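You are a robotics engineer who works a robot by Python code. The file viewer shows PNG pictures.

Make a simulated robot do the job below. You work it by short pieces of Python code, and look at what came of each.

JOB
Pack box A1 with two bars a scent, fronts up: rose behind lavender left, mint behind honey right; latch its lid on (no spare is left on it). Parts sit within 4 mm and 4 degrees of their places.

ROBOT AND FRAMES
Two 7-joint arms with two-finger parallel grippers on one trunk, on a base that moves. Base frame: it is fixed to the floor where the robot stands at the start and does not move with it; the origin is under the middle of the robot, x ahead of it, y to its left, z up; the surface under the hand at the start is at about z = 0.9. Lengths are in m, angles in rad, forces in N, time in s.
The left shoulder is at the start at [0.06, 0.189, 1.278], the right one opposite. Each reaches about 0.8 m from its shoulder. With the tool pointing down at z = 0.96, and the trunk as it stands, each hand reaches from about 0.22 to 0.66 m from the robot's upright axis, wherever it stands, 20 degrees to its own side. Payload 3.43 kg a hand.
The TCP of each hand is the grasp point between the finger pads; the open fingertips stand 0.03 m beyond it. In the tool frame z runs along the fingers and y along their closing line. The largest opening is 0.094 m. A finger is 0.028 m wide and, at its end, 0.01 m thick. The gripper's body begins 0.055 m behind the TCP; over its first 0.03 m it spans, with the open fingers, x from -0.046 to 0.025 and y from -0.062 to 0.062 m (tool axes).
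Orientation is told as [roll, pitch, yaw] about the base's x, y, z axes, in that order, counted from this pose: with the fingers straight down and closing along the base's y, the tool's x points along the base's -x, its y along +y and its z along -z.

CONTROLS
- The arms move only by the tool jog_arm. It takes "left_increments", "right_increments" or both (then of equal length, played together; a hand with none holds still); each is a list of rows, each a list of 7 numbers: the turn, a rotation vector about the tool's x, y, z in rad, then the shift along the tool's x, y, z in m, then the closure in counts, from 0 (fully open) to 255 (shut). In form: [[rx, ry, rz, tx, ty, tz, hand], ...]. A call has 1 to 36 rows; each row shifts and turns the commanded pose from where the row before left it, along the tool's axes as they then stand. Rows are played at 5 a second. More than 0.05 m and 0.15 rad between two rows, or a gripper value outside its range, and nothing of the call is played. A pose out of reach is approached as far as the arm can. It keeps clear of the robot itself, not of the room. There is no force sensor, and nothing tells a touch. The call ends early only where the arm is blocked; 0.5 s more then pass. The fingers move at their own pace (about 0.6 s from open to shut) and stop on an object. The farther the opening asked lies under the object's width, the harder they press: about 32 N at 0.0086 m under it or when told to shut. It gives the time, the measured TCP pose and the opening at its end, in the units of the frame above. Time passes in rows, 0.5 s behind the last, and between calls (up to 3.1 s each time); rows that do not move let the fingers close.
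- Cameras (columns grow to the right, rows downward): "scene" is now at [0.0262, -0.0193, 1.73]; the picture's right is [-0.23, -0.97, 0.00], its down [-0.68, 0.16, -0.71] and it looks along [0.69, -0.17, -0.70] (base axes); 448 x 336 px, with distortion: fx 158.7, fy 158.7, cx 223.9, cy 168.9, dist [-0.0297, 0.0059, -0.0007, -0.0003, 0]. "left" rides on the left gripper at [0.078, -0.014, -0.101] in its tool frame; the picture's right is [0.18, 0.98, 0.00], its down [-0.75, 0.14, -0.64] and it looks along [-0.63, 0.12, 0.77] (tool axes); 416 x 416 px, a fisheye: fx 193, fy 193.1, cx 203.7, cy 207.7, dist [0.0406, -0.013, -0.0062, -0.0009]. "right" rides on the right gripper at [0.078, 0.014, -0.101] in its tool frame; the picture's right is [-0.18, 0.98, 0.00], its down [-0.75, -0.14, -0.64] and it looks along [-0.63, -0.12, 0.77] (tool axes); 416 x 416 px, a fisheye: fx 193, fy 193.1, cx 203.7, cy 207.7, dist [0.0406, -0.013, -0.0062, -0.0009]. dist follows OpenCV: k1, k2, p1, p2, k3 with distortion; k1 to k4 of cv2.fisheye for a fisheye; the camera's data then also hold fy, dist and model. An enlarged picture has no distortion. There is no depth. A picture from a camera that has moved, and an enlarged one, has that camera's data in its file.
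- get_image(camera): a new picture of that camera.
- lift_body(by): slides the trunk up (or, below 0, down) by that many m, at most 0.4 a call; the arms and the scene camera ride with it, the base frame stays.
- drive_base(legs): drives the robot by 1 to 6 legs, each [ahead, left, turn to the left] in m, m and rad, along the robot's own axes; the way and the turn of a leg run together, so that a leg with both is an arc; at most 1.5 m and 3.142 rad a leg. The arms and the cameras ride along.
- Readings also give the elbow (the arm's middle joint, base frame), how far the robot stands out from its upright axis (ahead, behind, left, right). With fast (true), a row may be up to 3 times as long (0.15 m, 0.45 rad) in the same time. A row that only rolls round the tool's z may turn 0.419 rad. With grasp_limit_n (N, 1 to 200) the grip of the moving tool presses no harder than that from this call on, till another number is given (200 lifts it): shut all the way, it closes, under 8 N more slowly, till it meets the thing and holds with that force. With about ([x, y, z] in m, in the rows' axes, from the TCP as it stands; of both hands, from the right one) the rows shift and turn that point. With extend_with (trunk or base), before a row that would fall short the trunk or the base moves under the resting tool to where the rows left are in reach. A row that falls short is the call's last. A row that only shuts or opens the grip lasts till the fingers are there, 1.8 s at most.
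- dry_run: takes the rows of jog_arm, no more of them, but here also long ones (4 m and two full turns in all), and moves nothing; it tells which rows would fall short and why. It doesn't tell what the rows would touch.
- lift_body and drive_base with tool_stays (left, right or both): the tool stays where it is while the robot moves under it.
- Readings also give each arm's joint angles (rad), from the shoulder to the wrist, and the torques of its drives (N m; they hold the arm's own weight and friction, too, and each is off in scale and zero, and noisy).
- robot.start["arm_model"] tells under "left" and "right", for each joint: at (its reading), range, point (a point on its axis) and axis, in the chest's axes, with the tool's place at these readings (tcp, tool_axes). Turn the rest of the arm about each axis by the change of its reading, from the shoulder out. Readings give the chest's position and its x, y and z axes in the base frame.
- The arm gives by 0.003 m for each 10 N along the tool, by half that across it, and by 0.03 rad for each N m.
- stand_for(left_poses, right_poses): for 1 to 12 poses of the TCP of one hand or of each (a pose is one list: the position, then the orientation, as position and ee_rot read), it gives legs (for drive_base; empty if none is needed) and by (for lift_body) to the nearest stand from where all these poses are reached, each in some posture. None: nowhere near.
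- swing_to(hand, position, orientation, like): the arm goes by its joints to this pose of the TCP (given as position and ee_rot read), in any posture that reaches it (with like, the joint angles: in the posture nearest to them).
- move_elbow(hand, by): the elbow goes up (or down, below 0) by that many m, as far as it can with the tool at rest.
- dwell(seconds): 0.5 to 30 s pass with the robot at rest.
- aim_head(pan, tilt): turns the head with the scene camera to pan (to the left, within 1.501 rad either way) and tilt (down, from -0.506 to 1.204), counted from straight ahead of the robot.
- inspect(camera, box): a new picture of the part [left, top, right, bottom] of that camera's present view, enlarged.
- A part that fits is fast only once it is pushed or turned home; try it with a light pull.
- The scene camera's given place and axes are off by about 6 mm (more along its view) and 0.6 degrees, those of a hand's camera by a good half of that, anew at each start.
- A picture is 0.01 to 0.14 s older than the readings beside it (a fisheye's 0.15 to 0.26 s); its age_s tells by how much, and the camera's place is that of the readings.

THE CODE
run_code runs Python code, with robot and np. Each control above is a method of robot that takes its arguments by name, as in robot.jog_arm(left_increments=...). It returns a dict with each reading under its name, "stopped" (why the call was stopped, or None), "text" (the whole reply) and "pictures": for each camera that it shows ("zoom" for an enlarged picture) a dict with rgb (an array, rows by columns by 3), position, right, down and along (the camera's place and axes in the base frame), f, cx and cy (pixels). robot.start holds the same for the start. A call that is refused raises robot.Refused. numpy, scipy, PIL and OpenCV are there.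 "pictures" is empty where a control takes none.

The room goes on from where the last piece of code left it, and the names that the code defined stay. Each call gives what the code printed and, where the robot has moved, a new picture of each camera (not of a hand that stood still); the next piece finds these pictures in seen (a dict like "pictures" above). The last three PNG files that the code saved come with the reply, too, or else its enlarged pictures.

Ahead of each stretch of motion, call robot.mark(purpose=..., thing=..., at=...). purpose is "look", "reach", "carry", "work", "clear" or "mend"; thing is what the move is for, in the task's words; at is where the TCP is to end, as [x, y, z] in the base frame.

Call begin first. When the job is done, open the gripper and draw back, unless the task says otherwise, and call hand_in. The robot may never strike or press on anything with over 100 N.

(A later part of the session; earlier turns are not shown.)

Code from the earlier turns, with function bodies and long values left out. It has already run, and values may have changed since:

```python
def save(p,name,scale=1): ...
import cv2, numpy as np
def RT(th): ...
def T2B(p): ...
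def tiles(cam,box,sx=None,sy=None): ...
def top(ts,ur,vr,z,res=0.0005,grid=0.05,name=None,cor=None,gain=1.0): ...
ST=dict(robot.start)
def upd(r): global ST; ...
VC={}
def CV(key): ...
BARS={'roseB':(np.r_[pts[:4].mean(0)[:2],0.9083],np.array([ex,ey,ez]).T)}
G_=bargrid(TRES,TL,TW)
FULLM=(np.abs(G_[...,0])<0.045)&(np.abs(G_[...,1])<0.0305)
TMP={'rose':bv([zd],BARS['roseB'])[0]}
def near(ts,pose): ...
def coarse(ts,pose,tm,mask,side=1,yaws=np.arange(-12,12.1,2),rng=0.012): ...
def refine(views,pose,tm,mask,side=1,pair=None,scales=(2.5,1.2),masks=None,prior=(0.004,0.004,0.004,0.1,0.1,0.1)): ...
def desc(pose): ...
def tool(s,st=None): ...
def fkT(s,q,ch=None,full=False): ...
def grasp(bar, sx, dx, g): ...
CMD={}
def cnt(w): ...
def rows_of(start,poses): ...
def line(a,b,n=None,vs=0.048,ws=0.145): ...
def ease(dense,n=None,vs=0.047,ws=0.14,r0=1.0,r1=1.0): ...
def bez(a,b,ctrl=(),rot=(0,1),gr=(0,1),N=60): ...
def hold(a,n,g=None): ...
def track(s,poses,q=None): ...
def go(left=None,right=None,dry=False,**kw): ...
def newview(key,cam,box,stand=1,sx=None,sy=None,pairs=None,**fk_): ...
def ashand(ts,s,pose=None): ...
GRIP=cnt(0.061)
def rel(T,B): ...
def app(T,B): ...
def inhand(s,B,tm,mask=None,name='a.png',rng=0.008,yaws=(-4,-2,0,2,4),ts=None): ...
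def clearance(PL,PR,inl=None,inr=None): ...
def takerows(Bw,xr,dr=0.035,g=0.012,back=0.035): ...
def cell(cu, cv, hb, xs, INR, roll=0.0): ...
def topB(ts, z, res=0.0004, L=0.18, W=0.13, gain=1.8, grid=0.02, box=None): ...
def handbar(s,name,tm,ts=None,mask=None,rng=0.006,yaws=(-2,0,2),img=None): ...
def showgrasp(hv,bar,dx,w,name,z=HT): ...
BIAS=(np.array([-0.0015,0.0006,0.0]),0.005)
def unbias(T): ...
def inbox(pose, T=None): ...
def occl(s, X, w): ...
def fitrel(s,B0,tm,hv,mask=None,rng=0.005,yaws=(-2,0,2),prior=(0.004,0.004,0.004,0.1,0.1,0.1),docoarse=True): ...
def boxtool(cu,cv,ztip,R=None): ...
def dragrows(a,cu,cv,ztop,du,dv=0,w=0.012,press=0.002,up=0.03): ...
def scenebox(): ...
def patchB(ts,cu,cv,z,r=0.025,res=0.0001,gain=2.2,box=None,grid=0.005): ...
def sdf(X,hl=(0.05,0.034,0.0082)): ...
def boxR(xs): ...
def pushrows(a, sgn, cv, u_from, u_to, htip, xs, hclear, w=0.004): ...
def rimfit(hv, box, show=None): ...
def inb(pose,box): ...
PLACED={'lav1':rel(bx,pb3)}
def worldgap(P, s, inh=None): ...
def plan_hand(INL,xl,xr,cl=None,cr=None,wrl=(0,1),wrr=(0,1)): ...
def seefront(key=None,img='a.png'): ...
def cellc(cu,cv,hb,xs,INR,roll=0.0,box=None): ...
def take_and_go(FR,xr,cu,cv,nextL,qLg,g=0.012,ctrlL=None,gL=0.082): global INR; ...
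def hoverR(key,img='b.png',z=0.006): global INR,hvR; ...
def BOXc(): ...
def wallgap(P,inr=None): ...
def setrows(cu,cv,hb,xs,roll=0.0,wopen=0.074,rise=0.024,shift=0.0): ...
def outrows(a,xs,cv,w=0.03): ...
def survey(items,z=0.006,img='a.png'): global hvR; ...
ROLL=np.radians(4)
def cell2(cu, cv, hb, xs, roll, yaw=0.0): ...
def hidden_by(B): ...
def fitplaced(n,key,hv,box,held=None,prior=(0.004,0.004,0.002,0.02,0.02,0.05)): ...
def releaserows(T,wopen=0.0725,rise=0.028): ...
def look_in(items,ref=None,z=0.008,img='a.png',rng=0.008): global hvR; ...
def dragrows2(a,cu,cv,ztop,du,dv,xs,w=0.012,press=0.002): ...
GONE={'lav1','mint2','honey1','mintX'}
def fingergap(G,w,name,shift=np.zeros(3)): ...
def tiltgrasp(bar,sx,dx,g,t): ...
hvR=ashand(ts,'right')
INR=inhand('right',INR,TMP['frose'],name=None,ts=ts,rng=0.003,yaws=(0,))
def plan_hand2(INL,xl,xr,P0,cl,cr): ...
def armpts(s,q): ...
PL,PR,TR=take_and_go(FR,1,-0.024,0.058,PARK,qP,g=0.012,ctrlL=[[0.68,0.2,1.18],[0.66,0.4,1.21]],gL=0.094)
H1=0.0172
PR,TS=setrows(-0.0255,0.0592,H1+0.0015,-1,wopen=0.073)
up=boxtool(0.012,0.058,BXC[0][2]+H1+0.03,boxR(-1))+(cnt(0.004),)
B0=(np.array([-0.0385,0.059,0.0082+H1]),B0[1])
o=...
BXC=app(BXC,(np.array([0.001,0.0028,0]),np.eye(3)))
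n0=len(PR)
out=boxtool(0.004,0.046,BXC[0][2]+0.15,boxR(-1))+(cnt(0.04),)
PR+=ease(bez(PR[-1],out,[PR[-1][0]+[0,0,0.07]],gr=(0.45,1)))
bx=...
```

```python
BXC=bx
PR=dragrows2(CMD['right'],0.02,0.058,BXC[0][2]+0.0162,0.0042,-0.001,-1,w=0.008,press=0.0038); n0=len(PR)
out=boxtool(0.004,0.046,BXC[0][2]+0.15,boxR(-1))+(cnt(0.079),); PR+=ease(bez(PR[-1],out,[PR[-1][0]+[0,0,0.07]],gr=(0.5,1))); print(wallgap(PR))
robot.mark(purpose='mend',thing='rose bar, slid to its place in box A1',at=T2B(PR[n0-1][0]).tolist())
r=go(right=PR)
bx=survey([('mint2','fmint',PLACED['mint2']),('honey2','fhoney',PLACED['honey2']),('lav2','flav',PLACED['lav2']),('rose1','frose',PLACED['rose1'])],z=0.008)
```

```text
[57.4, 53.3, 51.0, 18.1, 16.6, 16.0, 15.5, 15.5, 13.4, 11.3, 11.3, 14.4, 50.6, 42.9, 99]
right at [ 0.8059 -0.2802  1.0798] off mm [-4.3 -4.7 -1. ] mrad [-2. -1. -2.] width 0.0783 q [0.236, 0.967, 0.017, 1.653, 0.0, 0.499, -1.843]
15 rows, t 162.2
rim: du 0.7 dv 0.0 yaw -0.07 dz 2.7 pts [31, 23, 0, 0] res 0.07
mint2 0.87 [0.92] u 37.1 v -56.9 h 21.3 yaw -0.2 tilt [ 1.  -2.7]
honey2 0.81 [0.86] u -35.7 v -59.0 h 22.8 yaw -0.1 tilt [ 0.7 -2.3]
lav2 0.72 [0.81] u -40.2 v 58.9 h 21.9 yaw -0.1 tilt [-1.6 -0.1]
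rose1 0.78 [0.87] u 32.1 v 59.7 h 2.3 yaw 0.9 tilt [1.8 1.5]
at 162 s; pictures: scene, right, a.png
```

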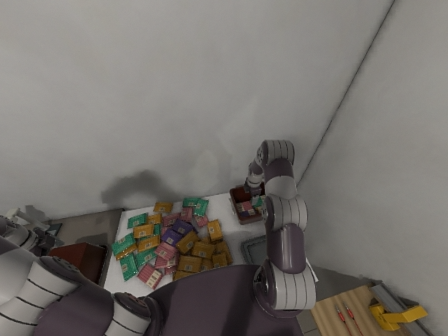

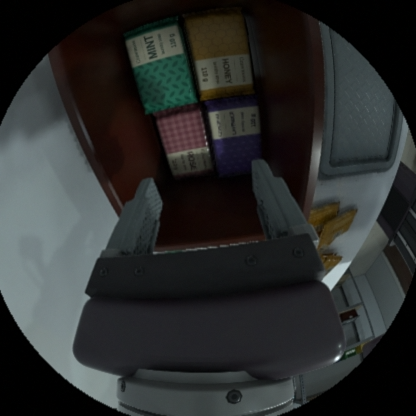

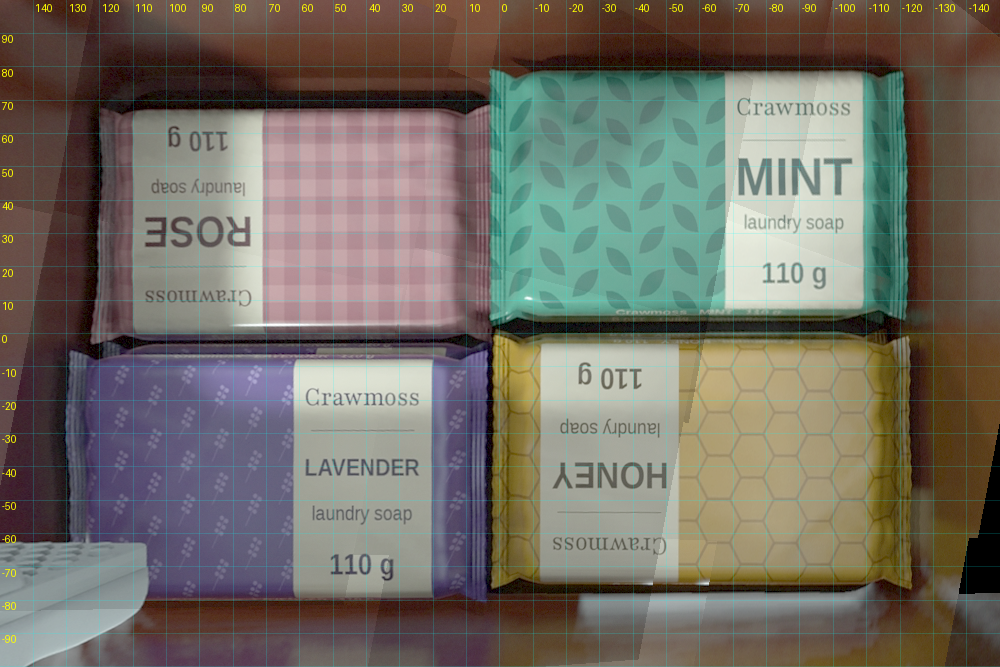

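```python
BXC=bx; BOX=(BXC[0]+BIAS[0],BXC[1])
GA=grasp(BARS['roseA'],-1,-0.029,0.012); b=(GA[0]+[0,0,0.06],GA[1],cnt(0.078)); a=CMD['right']
PR=ease(bez(a,b,[[0.77,-0.1,1.13],[0.61,0.27,1.09]],rot=(0.0,0.92))); Q,E=track('right',PR); print(Q[::3].round(2),Q[-1].round(2),E,worldgap(PR,'right'))
go(right=PR+line(PR[-1],GA+(b[2],),3),dry=True)
```

```text
[[ 0.19  0.96  0.02  1.66  0.    0.51 -1.87]
 [-0.04  0.83  0.06  1.83  0.    0.42 -2.06]
 [-0.34  0.79  0.08  1.9   0.    0.37 -2.17]
 [-0.65  0.85  0.06  1.83 -0.    0.4  -2.27]
 [-0.9   1.    0.01  1.62 -0.    0.5  -2.43]
 [-1.06  1.22 -0.05  1.33 -0.    0.64 -2.69]
 [-1.15  1.49 -0.12  0.99 -0.    0.78 -2.87]] [-1.15  1.49 -0.12  0.99 -0.    0.78 -2.87] 0.00018023282500387086 [17, 24, 28, 32, 34, 111, 111, 109, 106, 101, 96, 89, 81, 72, 62, 50, 38, 22, 4]
22 rows: every row is in reach
at 162 s; pictures: scene
```

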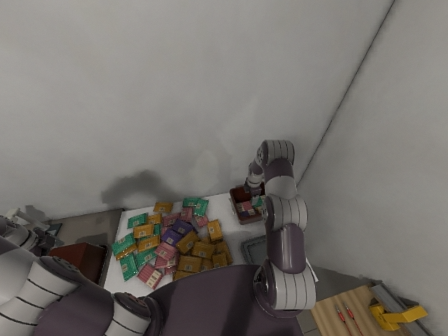

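```python
robot.mark(purpose='reach',thing='rose bar',at=T2B(GA[0]).tolist())
r=go(right=PR)
pm,hv=handbar('right','roseA',TMP['frose'],rng=0.007); showgrasp(hv,pm,-0.029,0.078,'a.png')
```

```text
right at [0.5865 0.3091 0.9975] off mm [-4.6 -3.1  3. ] mrad [ 1.  1. -1.] width 0.0783 q [-1.152, 1.419, -0.037, 1.009, 0.0, 0.75, -2.862]
19 rows, t 166.6
map  p [0.5726 0.2899 0.9083] yaw -129.7  long-tilt 0.0  cross-tilt 0.0
hand p [0.5739 0.2912 0.9057] yaw -129.5  long-tilt -0.7  cross-tilt -1.2 0.29 [0.3]
at 167 s; pictures: scene, right, a.png
```

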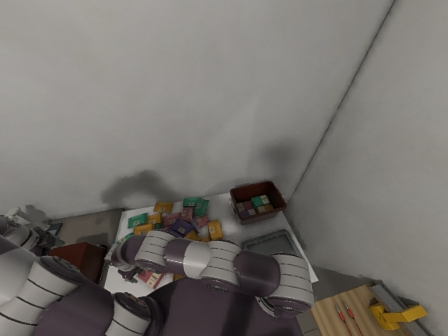

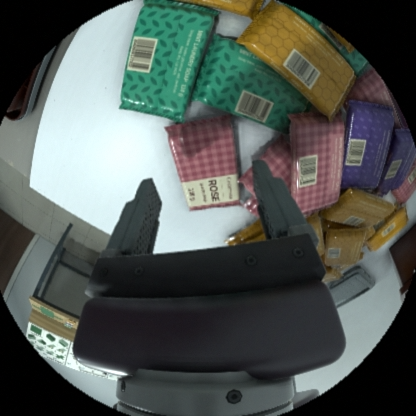

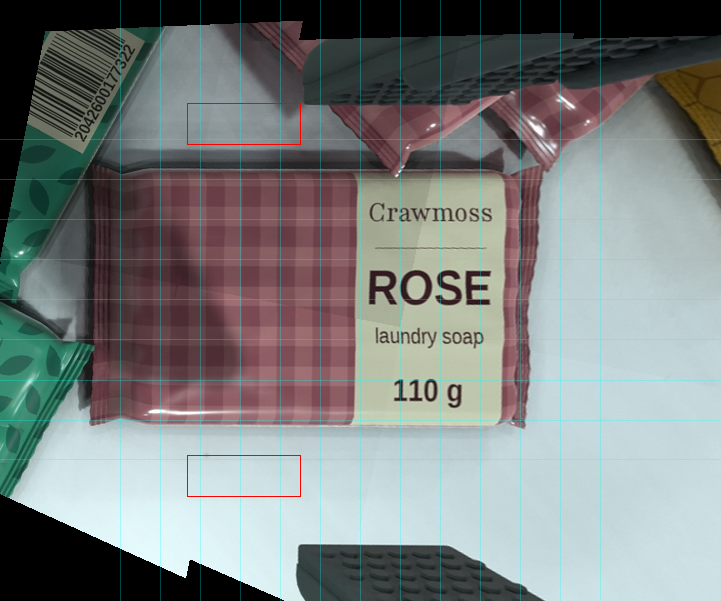

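```python
s_,p1=coarse(near(hv,pm),pm,TMP['frose'],FULLM&(G_[...,0]>0),yaws=(-2,0,2),rng=0.014); p1,cc=refine([hv],p1,TMP['frose'],FULLM,prior=(0.004,0.004,0.004,0.01,0.01,0.1)); print(s_,desc(p1),cc); pm=p1
showgrasp(hv,pm,-0.029,0.078,'a.png')
newview('s4','scene',[220,172,320,272],sx=50,sy=34); VC['s4']=np.zeros(6)
top(CV('s4'),(0.45,1.05),(-0.62,-0.1),0.92,0.0005,0.05,'b.png',gain=1.4)
```

```text
0.9143028 p [0.5796 0.2977 0.9059] yaw -129.5  long-tilt -0.4  cross-tilt -0.3 [0.93]
at 167 s; pictures: a.png, b.png
```

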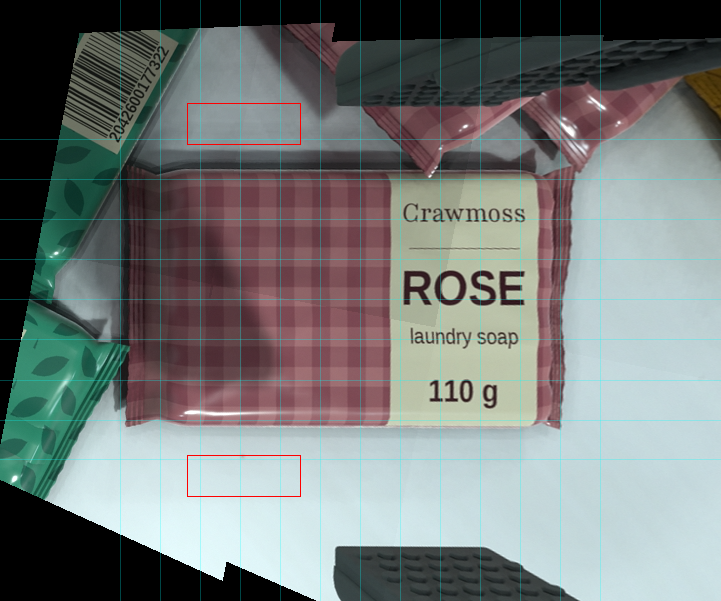

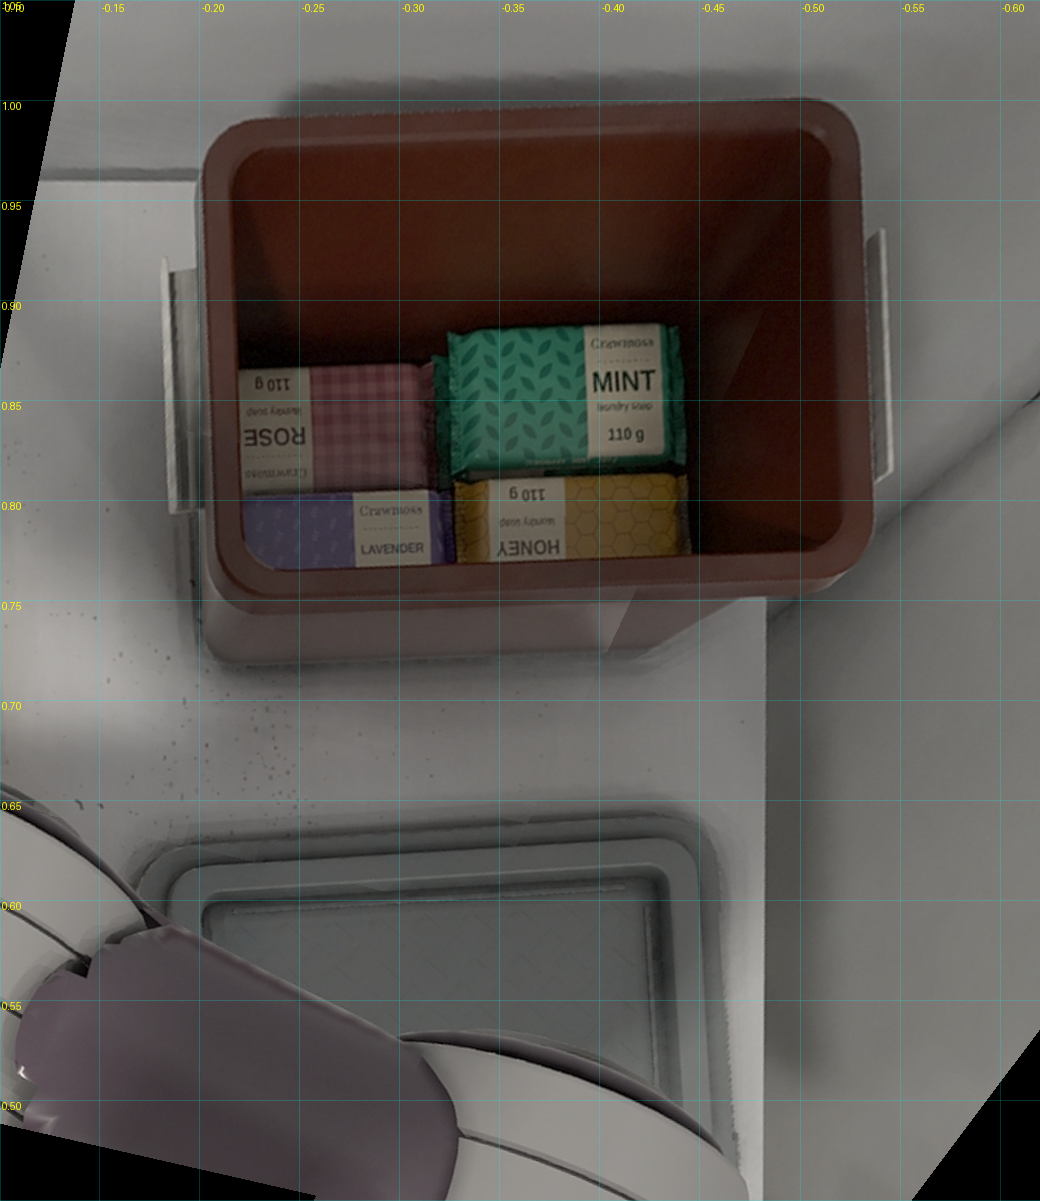

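```python
bar=(pm[0],RT(np.radians(-129.5))); G=grasp(bar,-1,-0.027,0.0115); INR=rel(G,bar); a=CMD['right']; b=G+(a[2],)
PR=ease(bez(a,b,[G[0]+[0,0,0.035]]),vs=0.028,r1=2)+hold(b,1)+hold(b,2,GRIP)
side=bar[1]@np.array([0.003,-0.010,0]); PR+=ease(bez(PR[-1],(G[0]+side+[0,0,0.055],G[1],GRIP),[G[0]+side*1.2+[0,0,0.003],G[0]+side+[0,0,0.02]]),vs=0.018,r0=1.5)
go(right=PR,dry=True); r=go(right=PR); GONE.add('roseA')
INR=inhand('right',INR,TMP['frose'],name='a.png')
```

```text
12 rows: right hand would fall short: row 4 (row 4: the arm would meet the robot's body; short by 0.007 m and 0.0 rad; another posture of the arm reaches the last pose; with extend_with the robot looks for a place from which the rows are in reach)
right at [0.5956 0.3167 0.9421] off mm [  8.4  -5.9 -45.5] mrad [-1.  2.  3.] width 0.0783 q [-1.143, 1.681, -0.096, 0.719, 0.002, 0.838, -2.88]
12 rows, t 168.2
right bar in tool [-30.4  -2.1  34.5] turn from expected deg [-0.2  0.3  0.1] fit 0.47 [0.91]
at 168 s; pictures: scene, right, a.png
```

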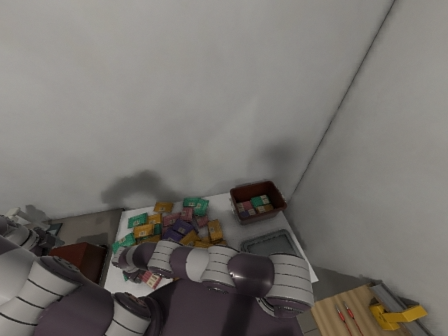

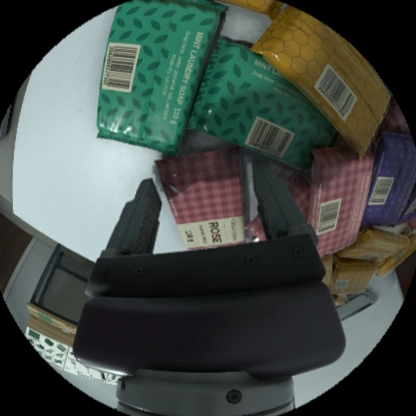

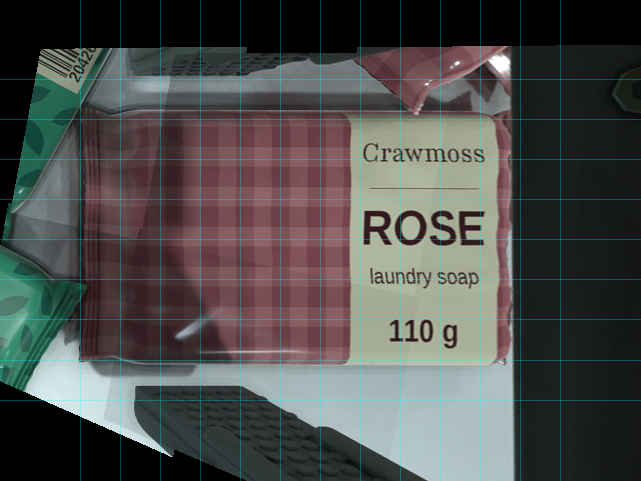

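```python
print(r['text']); GONE.discard('roseA')
print([np.round(p[0],4) for p in PR[:5]], G[0])
print(fkT('right',ST['right_joint angles'])[0])
```

```text
time: 168.2
left_position: [0.7614, 0.3138, 1.2091]
left_ee_rot: [0.0, -0.002, -1.575]
left_gripper_width: 0.0914
left_joint angles: [0.904, 0.738, -0.236, 1.923, 0.002, 0.714, -2.175]
left_joint torques: [-0.13, -11.41, -9.27, -3.32, -0.13, -0.04, 0.04]
left_elbow: [0.591, 0.1965, 1.5936]
right_position: [0.6639, 0.1195, 0.9421]
right_ee_rot: [-0.001, -0.002, -2.568]
right_gripper_width: 0.0783
right_joint angles: [-1.143, 1.681, -0.096, 0.719, 0.002, 0.838, -2.88]
right_joint torques: [-0.77, -21.68, -8.92, -5.78, -0.06, -0.02, -0.06]
right_elbow: [0.5126, -0.0505, 1.3042]
right hand out of reach, approached as far as the arm can: row 4 (row 4: the arm would meet the robot's body; short by 0.007 m and 0.0 rad)
right joints allow a turn about the tool's z of: [5.76, 0.0]
trunk travel left (down, up): [-0.93, 0.06]
robot x, y, heading: [0.3016, -0.0844, -0.307]
stands out: [0.382, 0.244, 0.617, 0.272]
chest position: [0.302, -0.0815, 1.3587]
chest axes: [[0.9531, -0.3027, -0.0011], [0.3027, 0.9531, -0.0026], [0.0018, 0.0021, 1.0]]
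head pan, tilt: [-0.234, 0.778]
[array([0.5933, 0.3147, 0.9824]), array([0.596 , 0.3177, 0.9577]), array([0.5968, 0.3185, 0.9389]), array([0.5968, 0.3186, 0.9326]), array([0.5968, 0.3186, 0.9326])] [0.59681971 0.31857525 0.93263306]
[0.59555123 0.31691216 0.94295112]
at 168 s; pictures: none, as the robot has not moved
```

```python
r=upd(robot.lift_body(by=-0.008)); print(tool('right')[0],ST['chest position'])
CMD['right']=(np.array([0.5968,0.3186,0.9396-0.008]),G[1],cnt(0.078)); CMD['left']=(CMD['left'][0]-[0,0,0.008],CMD['left'][1],CMD['left'][2])
INR0=inhand('right',(np.array([-0.0304,-0.0021,0.0265]),INR[1]),TMP['frose'],name=None)
b=CMD['right']; PR=hold(b,2,GRIP); PR+=ease(bez(PR[-1],(b[0]+side+[0,0,0.055],b[1],GRIP),[b[0]+side*1.1+[0,0,0.006],b[0]+side+[0,0,0.02]]),vs=0.018,r0=1.5)
go(right=PR,dry=True)
```

```text
[0.59553267 0.31461298 0.9353    ] [0.3015, -0.0834, 1.3496]
right bar in tool [-30.   -2.5  26.8] turn from expected deg [ 0.  -0.3 -0.1] fit 0.72 [0.74]
7 rows: every row is in reach
at 169 s; pictures: scene, right, left, 1249_zoom.png, 1250_zoom.png, 1251_zoom.png
```

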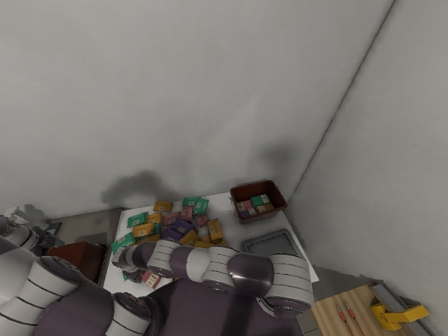

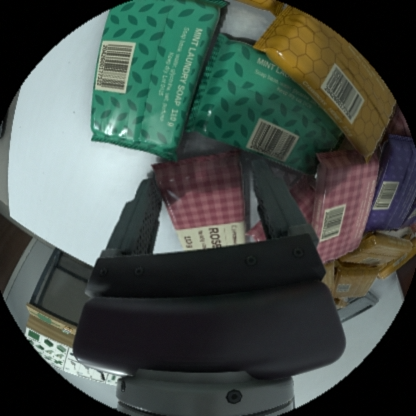

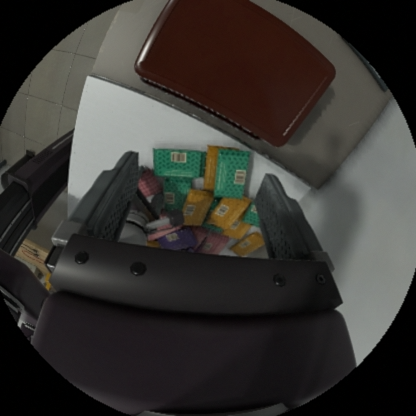

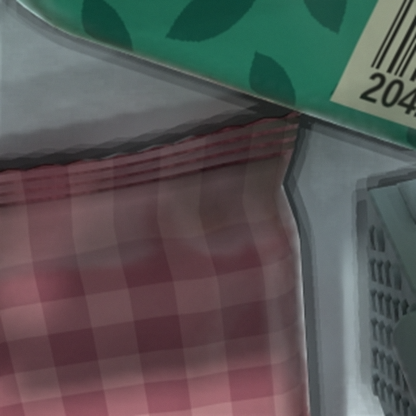

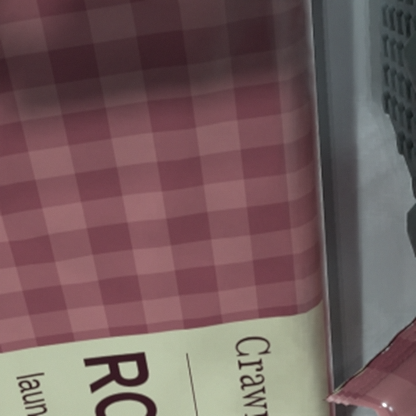

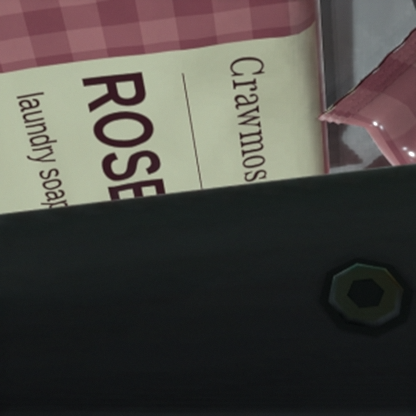

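```python
b0=CMD['right']; b=(b0[0]-b0[1][:,1]*0.0025,b0[1],b0[2]); PR=[b]+hold(b,2,GRIP); side=bar[1]@np.array([0.003,-0.009,0])
PR+=ease(bez(PR[-1],(b[0]+side+[0,0,0.055],b[1],GRIP),[b[0]+side*1.1+[0,0,0.006],b[0]+side+[0,0,0.02]]),vs=0.018,r0=1.5)
def feasible(left=None,right=None):
    n=max(len(left or []),len(right or [])); a={}
    for s,P in (('left',left),('right',right)):
        if P: a[s+'_increments']=rows_of(CMD[s],list(P)+hold(P[-1],n-len(P)))
    t=robot.dry_run(**a)['text']; print(n,'rows:',t); return 'every row is in reach' in t
if feasible(right=PR):
    r=go(right=PR); GONE.add('roseA'); INR=inhand('right',(np.array([-0.030,0,0.0268]),INR0[1]),TMP['frose'],name='a.png')
```

```text
8 rows: every row is in reach
right at [0.5836 0.3216 0.99  ] off mm [-2.4 -2.   3.4] mrad [1. 1. 3.] width 0.0684 q [-1.166, 1.503, -0.131, 0.962, 0.0, 0.805, -2.855]
8 rows, t 171.2
right bar in tool [-30.3  -0.1  26.1] turn from expected deg [-0.   0.1  0.1] fit 0.71 [0.73]
at 171 s; pictures: scene, right, a.png
```

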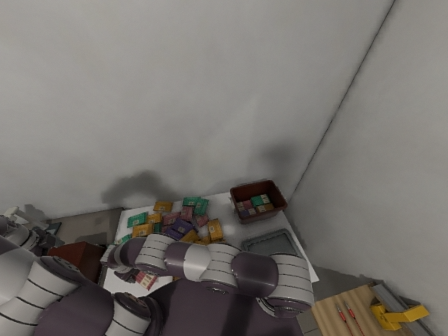

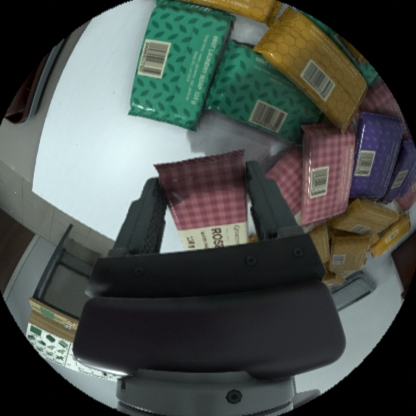

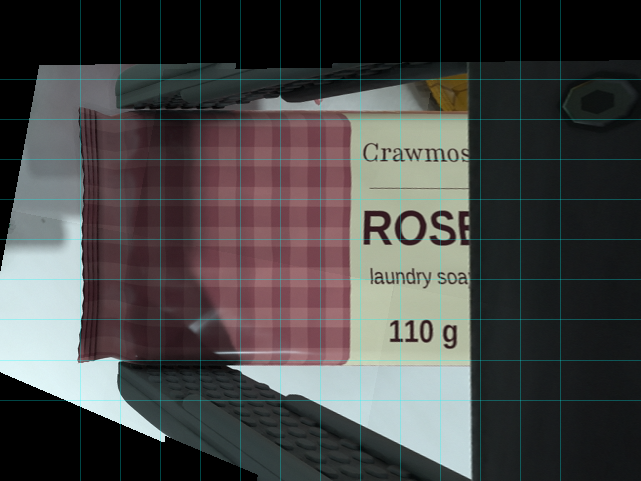

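```python
TR=cellc(0.026,0.059,0.165,-1,INR); a=CMD['right']
PR=ease(bez(a,TR+(GRIP,),[[0.60,0.27,1.10],[0.77,-0.08,1.14]],rot=(0.06,1))); print(worldgap(PR,'right',INR))
robot.mark(purpose='carry',thing='rose bar to box A1, back left',at=T2B(TR[0]-[0,0,0.13]).tolist())
if feasible(right=PR):
    r=go(right=PR); bx=hoverR('frose',z=0.025)
    for n,k in [('mint2','fmint'),('honey2','fhoney'),('lav2','flav')]: fitplaced(n,k,hvR,bx,INR)
```

```text
[11, 28, 43, 57, 69, 80, 90, 98, 105, 111, 115, 118, 120, 44, 43, 40, 37, 32, 29]
19 rows: every row is in reach
right at [ 0.8318 -0.2969  1.1033] off mm [-1.8 -4.9  3.3] mrad [-0.  1. -1.] width 0.0684 q [0.26, 0.941, 0.049, 1.494, 0.009, 0.654, -1.874]
19 rows, t 176.1
right bar in tool [-31.1  -0.1  26.9] turn from expected deg [-0.1 -0.7  0.1] fit 0.68 [0.71]
rim: du -0.6 dv 0.0 yaw 0.12 dz -3.6 pts [27, 20, 0, 0] res 0.05
mint2 [0.89] seen 0.89 u 37.4 v -55.2 h 16.6 yaw -0.1 tilt [ 0.8 -3.2]
honey2 [0.84] seen 0.89 u -35.3 v -57.4 h 17.3 yaw -0.3 tilt [ 0.7 -1.2]
lav2 [0.88] seen 0.52 u -39.3 v 60.1 h 16.3 yaw -0.2 tilt [-0.5  0.7]
at 176 s; pictures: scene, right, b.png
```

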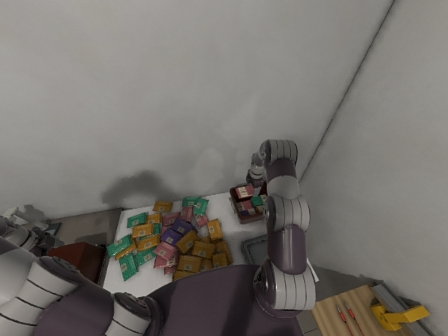

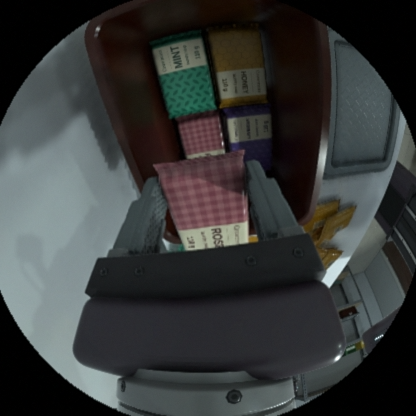

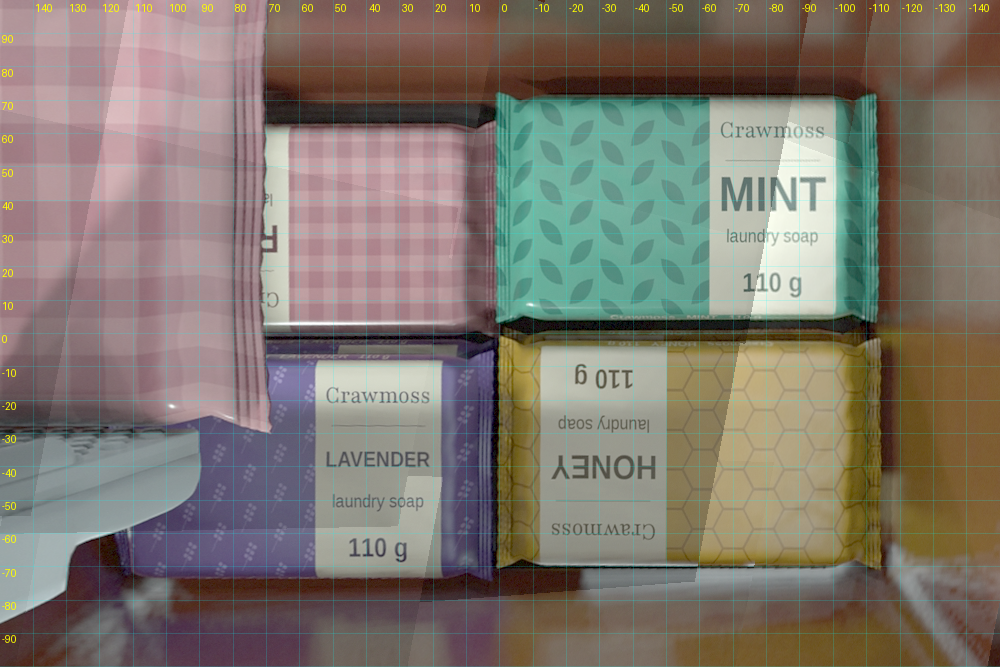

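```python
BXC=app(bx,(np.array([0,0.0022,-0.0025]),np.eye(3)))
T1=cell2(0.0295,0.0592,0.056,-1,ROLL,0.0); a=CMD['right']; PR=ease(bez(a,T1+(GRIP,),[T1[0]+BXC[1]@[-0.004,0,0.06]],rot=(0,0.6)),vs=0.03,r1=2); print(wallgap(PR,INR))
r=go(right=PR)
ts=tiles('right',[30,0,370,250],57,63); hvR=ashand(ts,'right')
INR=inhand('right',INR,TMP['frose'],name=None,ts=ts,rng=0.003,yaws=(0,),mask=FULLM&(G_[...,0]<0.02))
for n,k in [('mint2','fmint'),('honey2','fhoney'),('lav2','flav')]: fitplaced(n,k,hvR,BXC,INR)
print('held',inb(app(CMD['right'],INR),BXC))
save(topB(hvR,0.025,0.0003,L=0.15,W=0.1,gain=2.0,grid=0.01,box=BXC),'a.png')
```

```text
[99, 13.9, 11.1, 8.5, 6.7, 6.1]
right at [ 0.8332 -0.2922  0.9904] off mm [-1.2 -2.1  0.8] mrad [4. 3. 2.] width 0.0684 q [0.255, 1.162, 0.136, 1.382, 0.044, 0.387, -1.909]
6 rows, t 177.9
right bar in tool [-32.   -0.2  27.8] turn from expected deg [-0.1 -0.3 -0.2] fit 0.78 [0.82]
mint2 [0.88] seen 0.89 u 36.2 v -60.4 h 20.0 yaw -0.5 tilt [ 1.  -2.5]
honey2 [0.86] seen 0.89 u -36.6 v -62.3 h 20.4 yaw -0.5 tilt [ 0.3 -2.1]
lav2 [0.88] seen 0.33 u -40.3 v 56.2 h 18.6 yaw -1.0 tilt [-1.4  1.2]
held u 29.6 v 60.1 h 55.1 yaw 0.2 tilt [ 0.3 -3.9]
at 178 s; pictures: scene, right, a.png
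```

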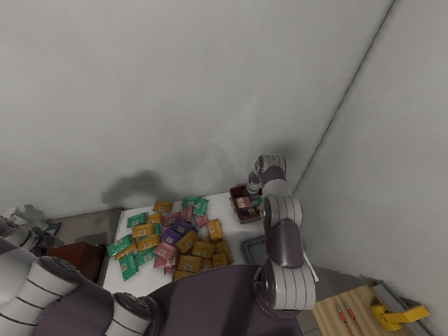

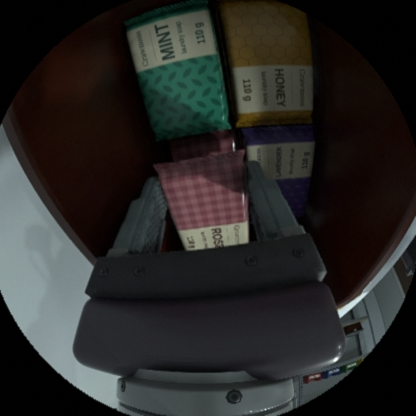

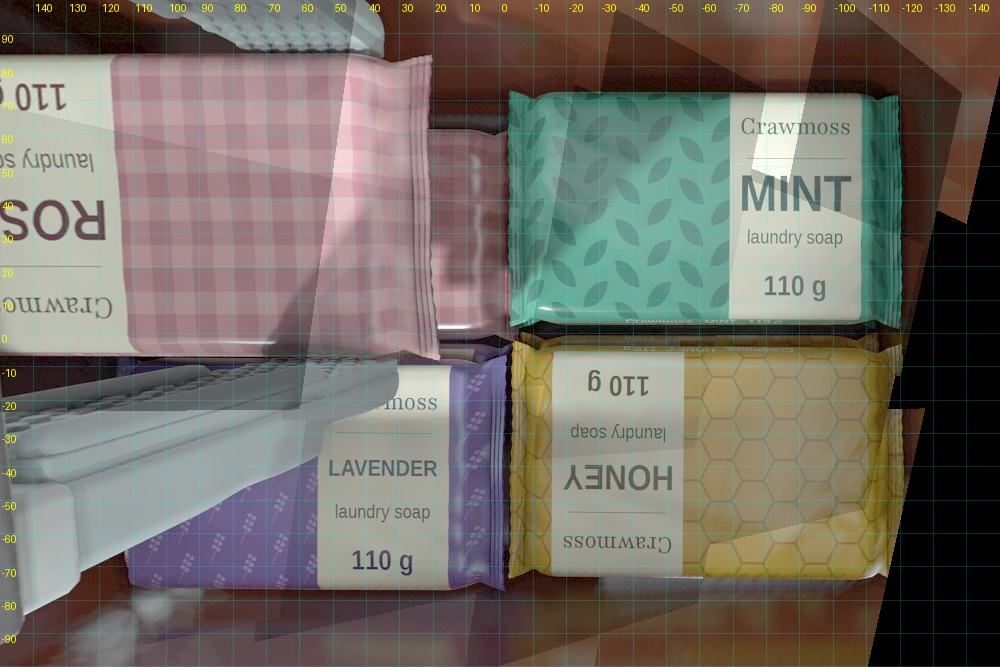

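```python
BXC=app(BXC,(np.array([-0.001,-0.0027,0.0022]),RT(np.radians(-0.3)))); INR=(np.array([-0.0312,-0.0001,0.027]),INR[1])
T2=cell2(0.0305,0.0590,0.0352,-1,ROLL,0.0); PR=releaserows(T2,rise=0.02); print(wallgap(PR,INR))
r=go(right=PR)
Bh=rel(BXC,app(cellc(0.031,0.059,H1,-1,INR),INR))
o=look_in([('rose2','frose',Bh)],[('mint2','fmint'),('honey2','fhoney'),('lav2','flav')],z=0.025)
```

```text
[3.5, 4.1, 4.3, 4.3, 5.0, 5.0, 6.9, 8.8]
right at [ 0.8313 -0.2967  0.9925] off mm [-1.6 -3.9  1.3] mrad [ 4. -2.  3.] width 0.0724 q [0.262, 1.145, 0.147, 1.398, 0.038, 0.372, -1.904]
8 rows, t 180.0
mint2 [0.89] seen 0.89 u 38.0 v -57.4 h 16.6 yaw -0.2 tilt [ 0.8 -2.8]
honey2 [0.86] seen 0.89 u -34.7 v -59.7 h 17.2 yaw -0.3 tilt [ 0.3 -2.1]
lav2 [0.89] seen 0.28 u -38.5 v 57.7 h 16.9 yaw -0.6 tilt [-0.5  1. ]
rose2 0.77 [0.88] u 31.5 v 58.8 h 13.8 yaw -0.1 tilt [1.  0.6]
at 180 s; pictures: scene, right, a.png
```

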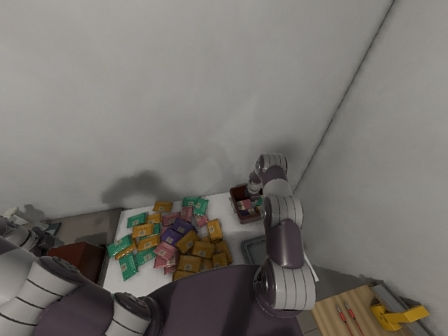

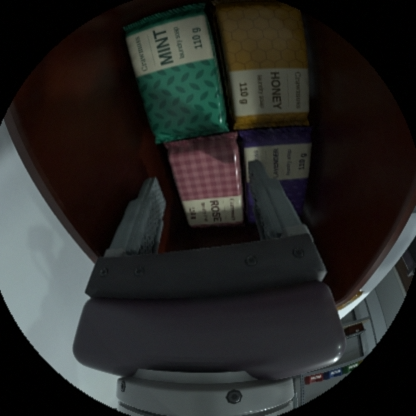

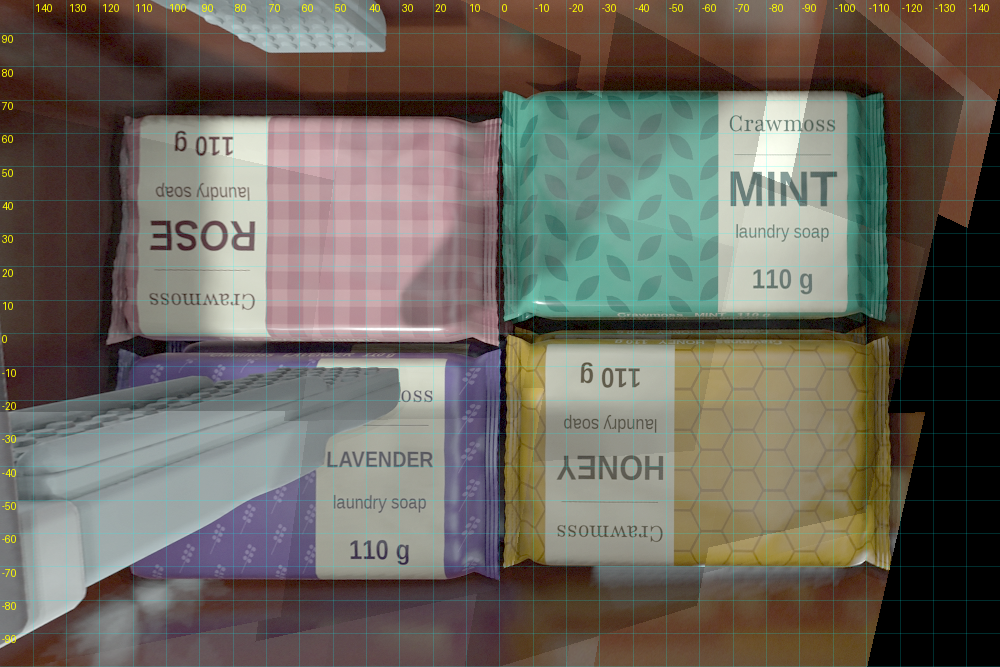

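```python
BXC=app(BXC,(np.array([0.0008,0,0]),np.eye(3)))
PR=dragrows2(CMD['right'],-0.0045,0.058,BXC[0][2]+0.033,0.0055,0.0,-1,w=0.036,press=0.0028); n0=len(PR)
out=boxtool(0.0,0.035,BXC[0][2]+0.16,boxR(-1))+(cnt(0.045),); PR+=ease(bez(PR[-1],out,[PR[-1][0]+[0,0,0.07]],gr=(0.5,1))); print(wallgap(PR))
robot.mark(purpose='work',thing='top rose and lavender bars, slid to their places in box A1',at=T2B(PR[n0-1][0]).tolist())
r=go(right=PR)
PLACED['rose2']=(o['rose2'][0]+[0.003,0,0.002],o['rose2'][1]); PLACED['lav2']=(np.array([-0.036,0.058,0.026]),PLACED['lav2'][1])
bx=survey([('mint2','fmint',PLACED['mint2']),('honey2','fhoney',PLACED['honey2']),('lav2','flav',PLACED['lav2']),('rose2','frose',PLACED['rose2'])],z=0.025)
```

```text
[28.0, 31.3, 25.5, 25.1, 24.6, 24.6, 24.6, 24.6, 24.6, 24.6, 51.3, 56.7, 99, 99]
right at [ 0.8033 -0.293   1.0921] off mm [-3.5 -5.7  1.6] mrad [-3.  3.  2.] width 0.0455 q [0.262, 0.857, 0.143, 1.587, -0.003, 0.555, -1.864]
14 rows, t 183.4
rim: du 1.9 dv -0.0 yaw -0.02 dz -2.0 pts [35, 29, 0, 0] res 0.06
mint2 0.78 [0.89] u 37.2 v -55.4 h 17.7 yaw -0.1 tilt [ 0.4 -3.1]
honey2 0.67 [0.83] u -35.4 v -57.7 h 17.9 yaw -0.2 tilt [ 1.  -3.1]
lav2 0.66 [0.81] u -35.2 v 60.4 h 16.9 yaw -0.1 tilt [-1.3  0.2]
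rose2 0.81 [0.9] u 35.5 v 60.4 h 14.9 yaw -0.0 tilt [1.2 0.9]
at 183 s; pictures: scene, right, a.png
```

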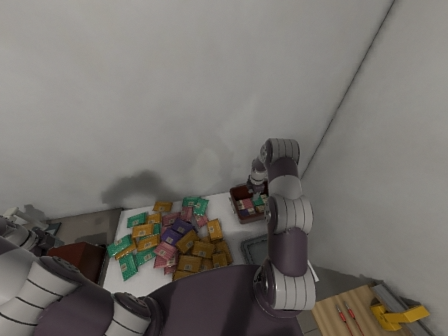

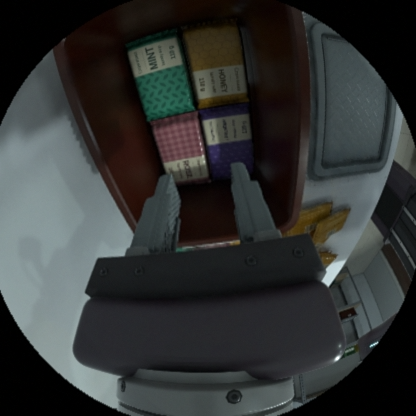

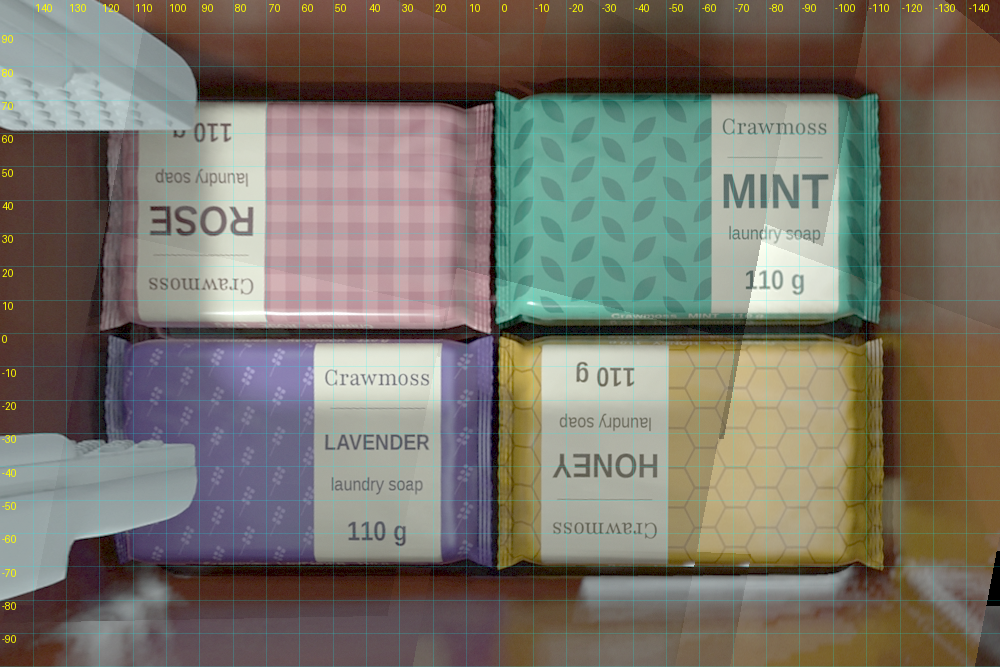

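```python
BXC=app(bx,(np.array([0,0.0022,0]),np.eye(3))); BOX=(BXC[0]+BIAS[0],BXC[1]); print(BXC)
newview('r5','right',[295,5,405,185],sx=37,sy=45)
CVS={k:CV(k) for k in ['r0','r1','r3','l3','l6','s4','r5','s1','l1','s3','s0','l0']}
LID=(np.array([0.533,-0.318,0.8993]),RT(np.radians(3.4)))
for z,n in [(0.025,'a'),(0.012,'b')]:
    save(np.vstack([np.hstack([topB(CVS[k],z,0.0004,L=0.17,W=0.125,gain=1.2,grid=0.01,box=LID) for k in ks]) for ks in (['r1','r0'],['r5','l6'])]),n+'.png')
```

```text
(array([ 0.80985718, -0.31994499,  0.9005    ]), array([[ 0.99934963, -0.03605984,  0.        ],
       [ 0.03605984,  0.99934963,  0.        ],
       [ 0.        ,  0.        ,  1.        ]]))
[366, 3, 407, 52] the op, or a key or number that it needs
at 183 s; pictures: a.png, b.png
```

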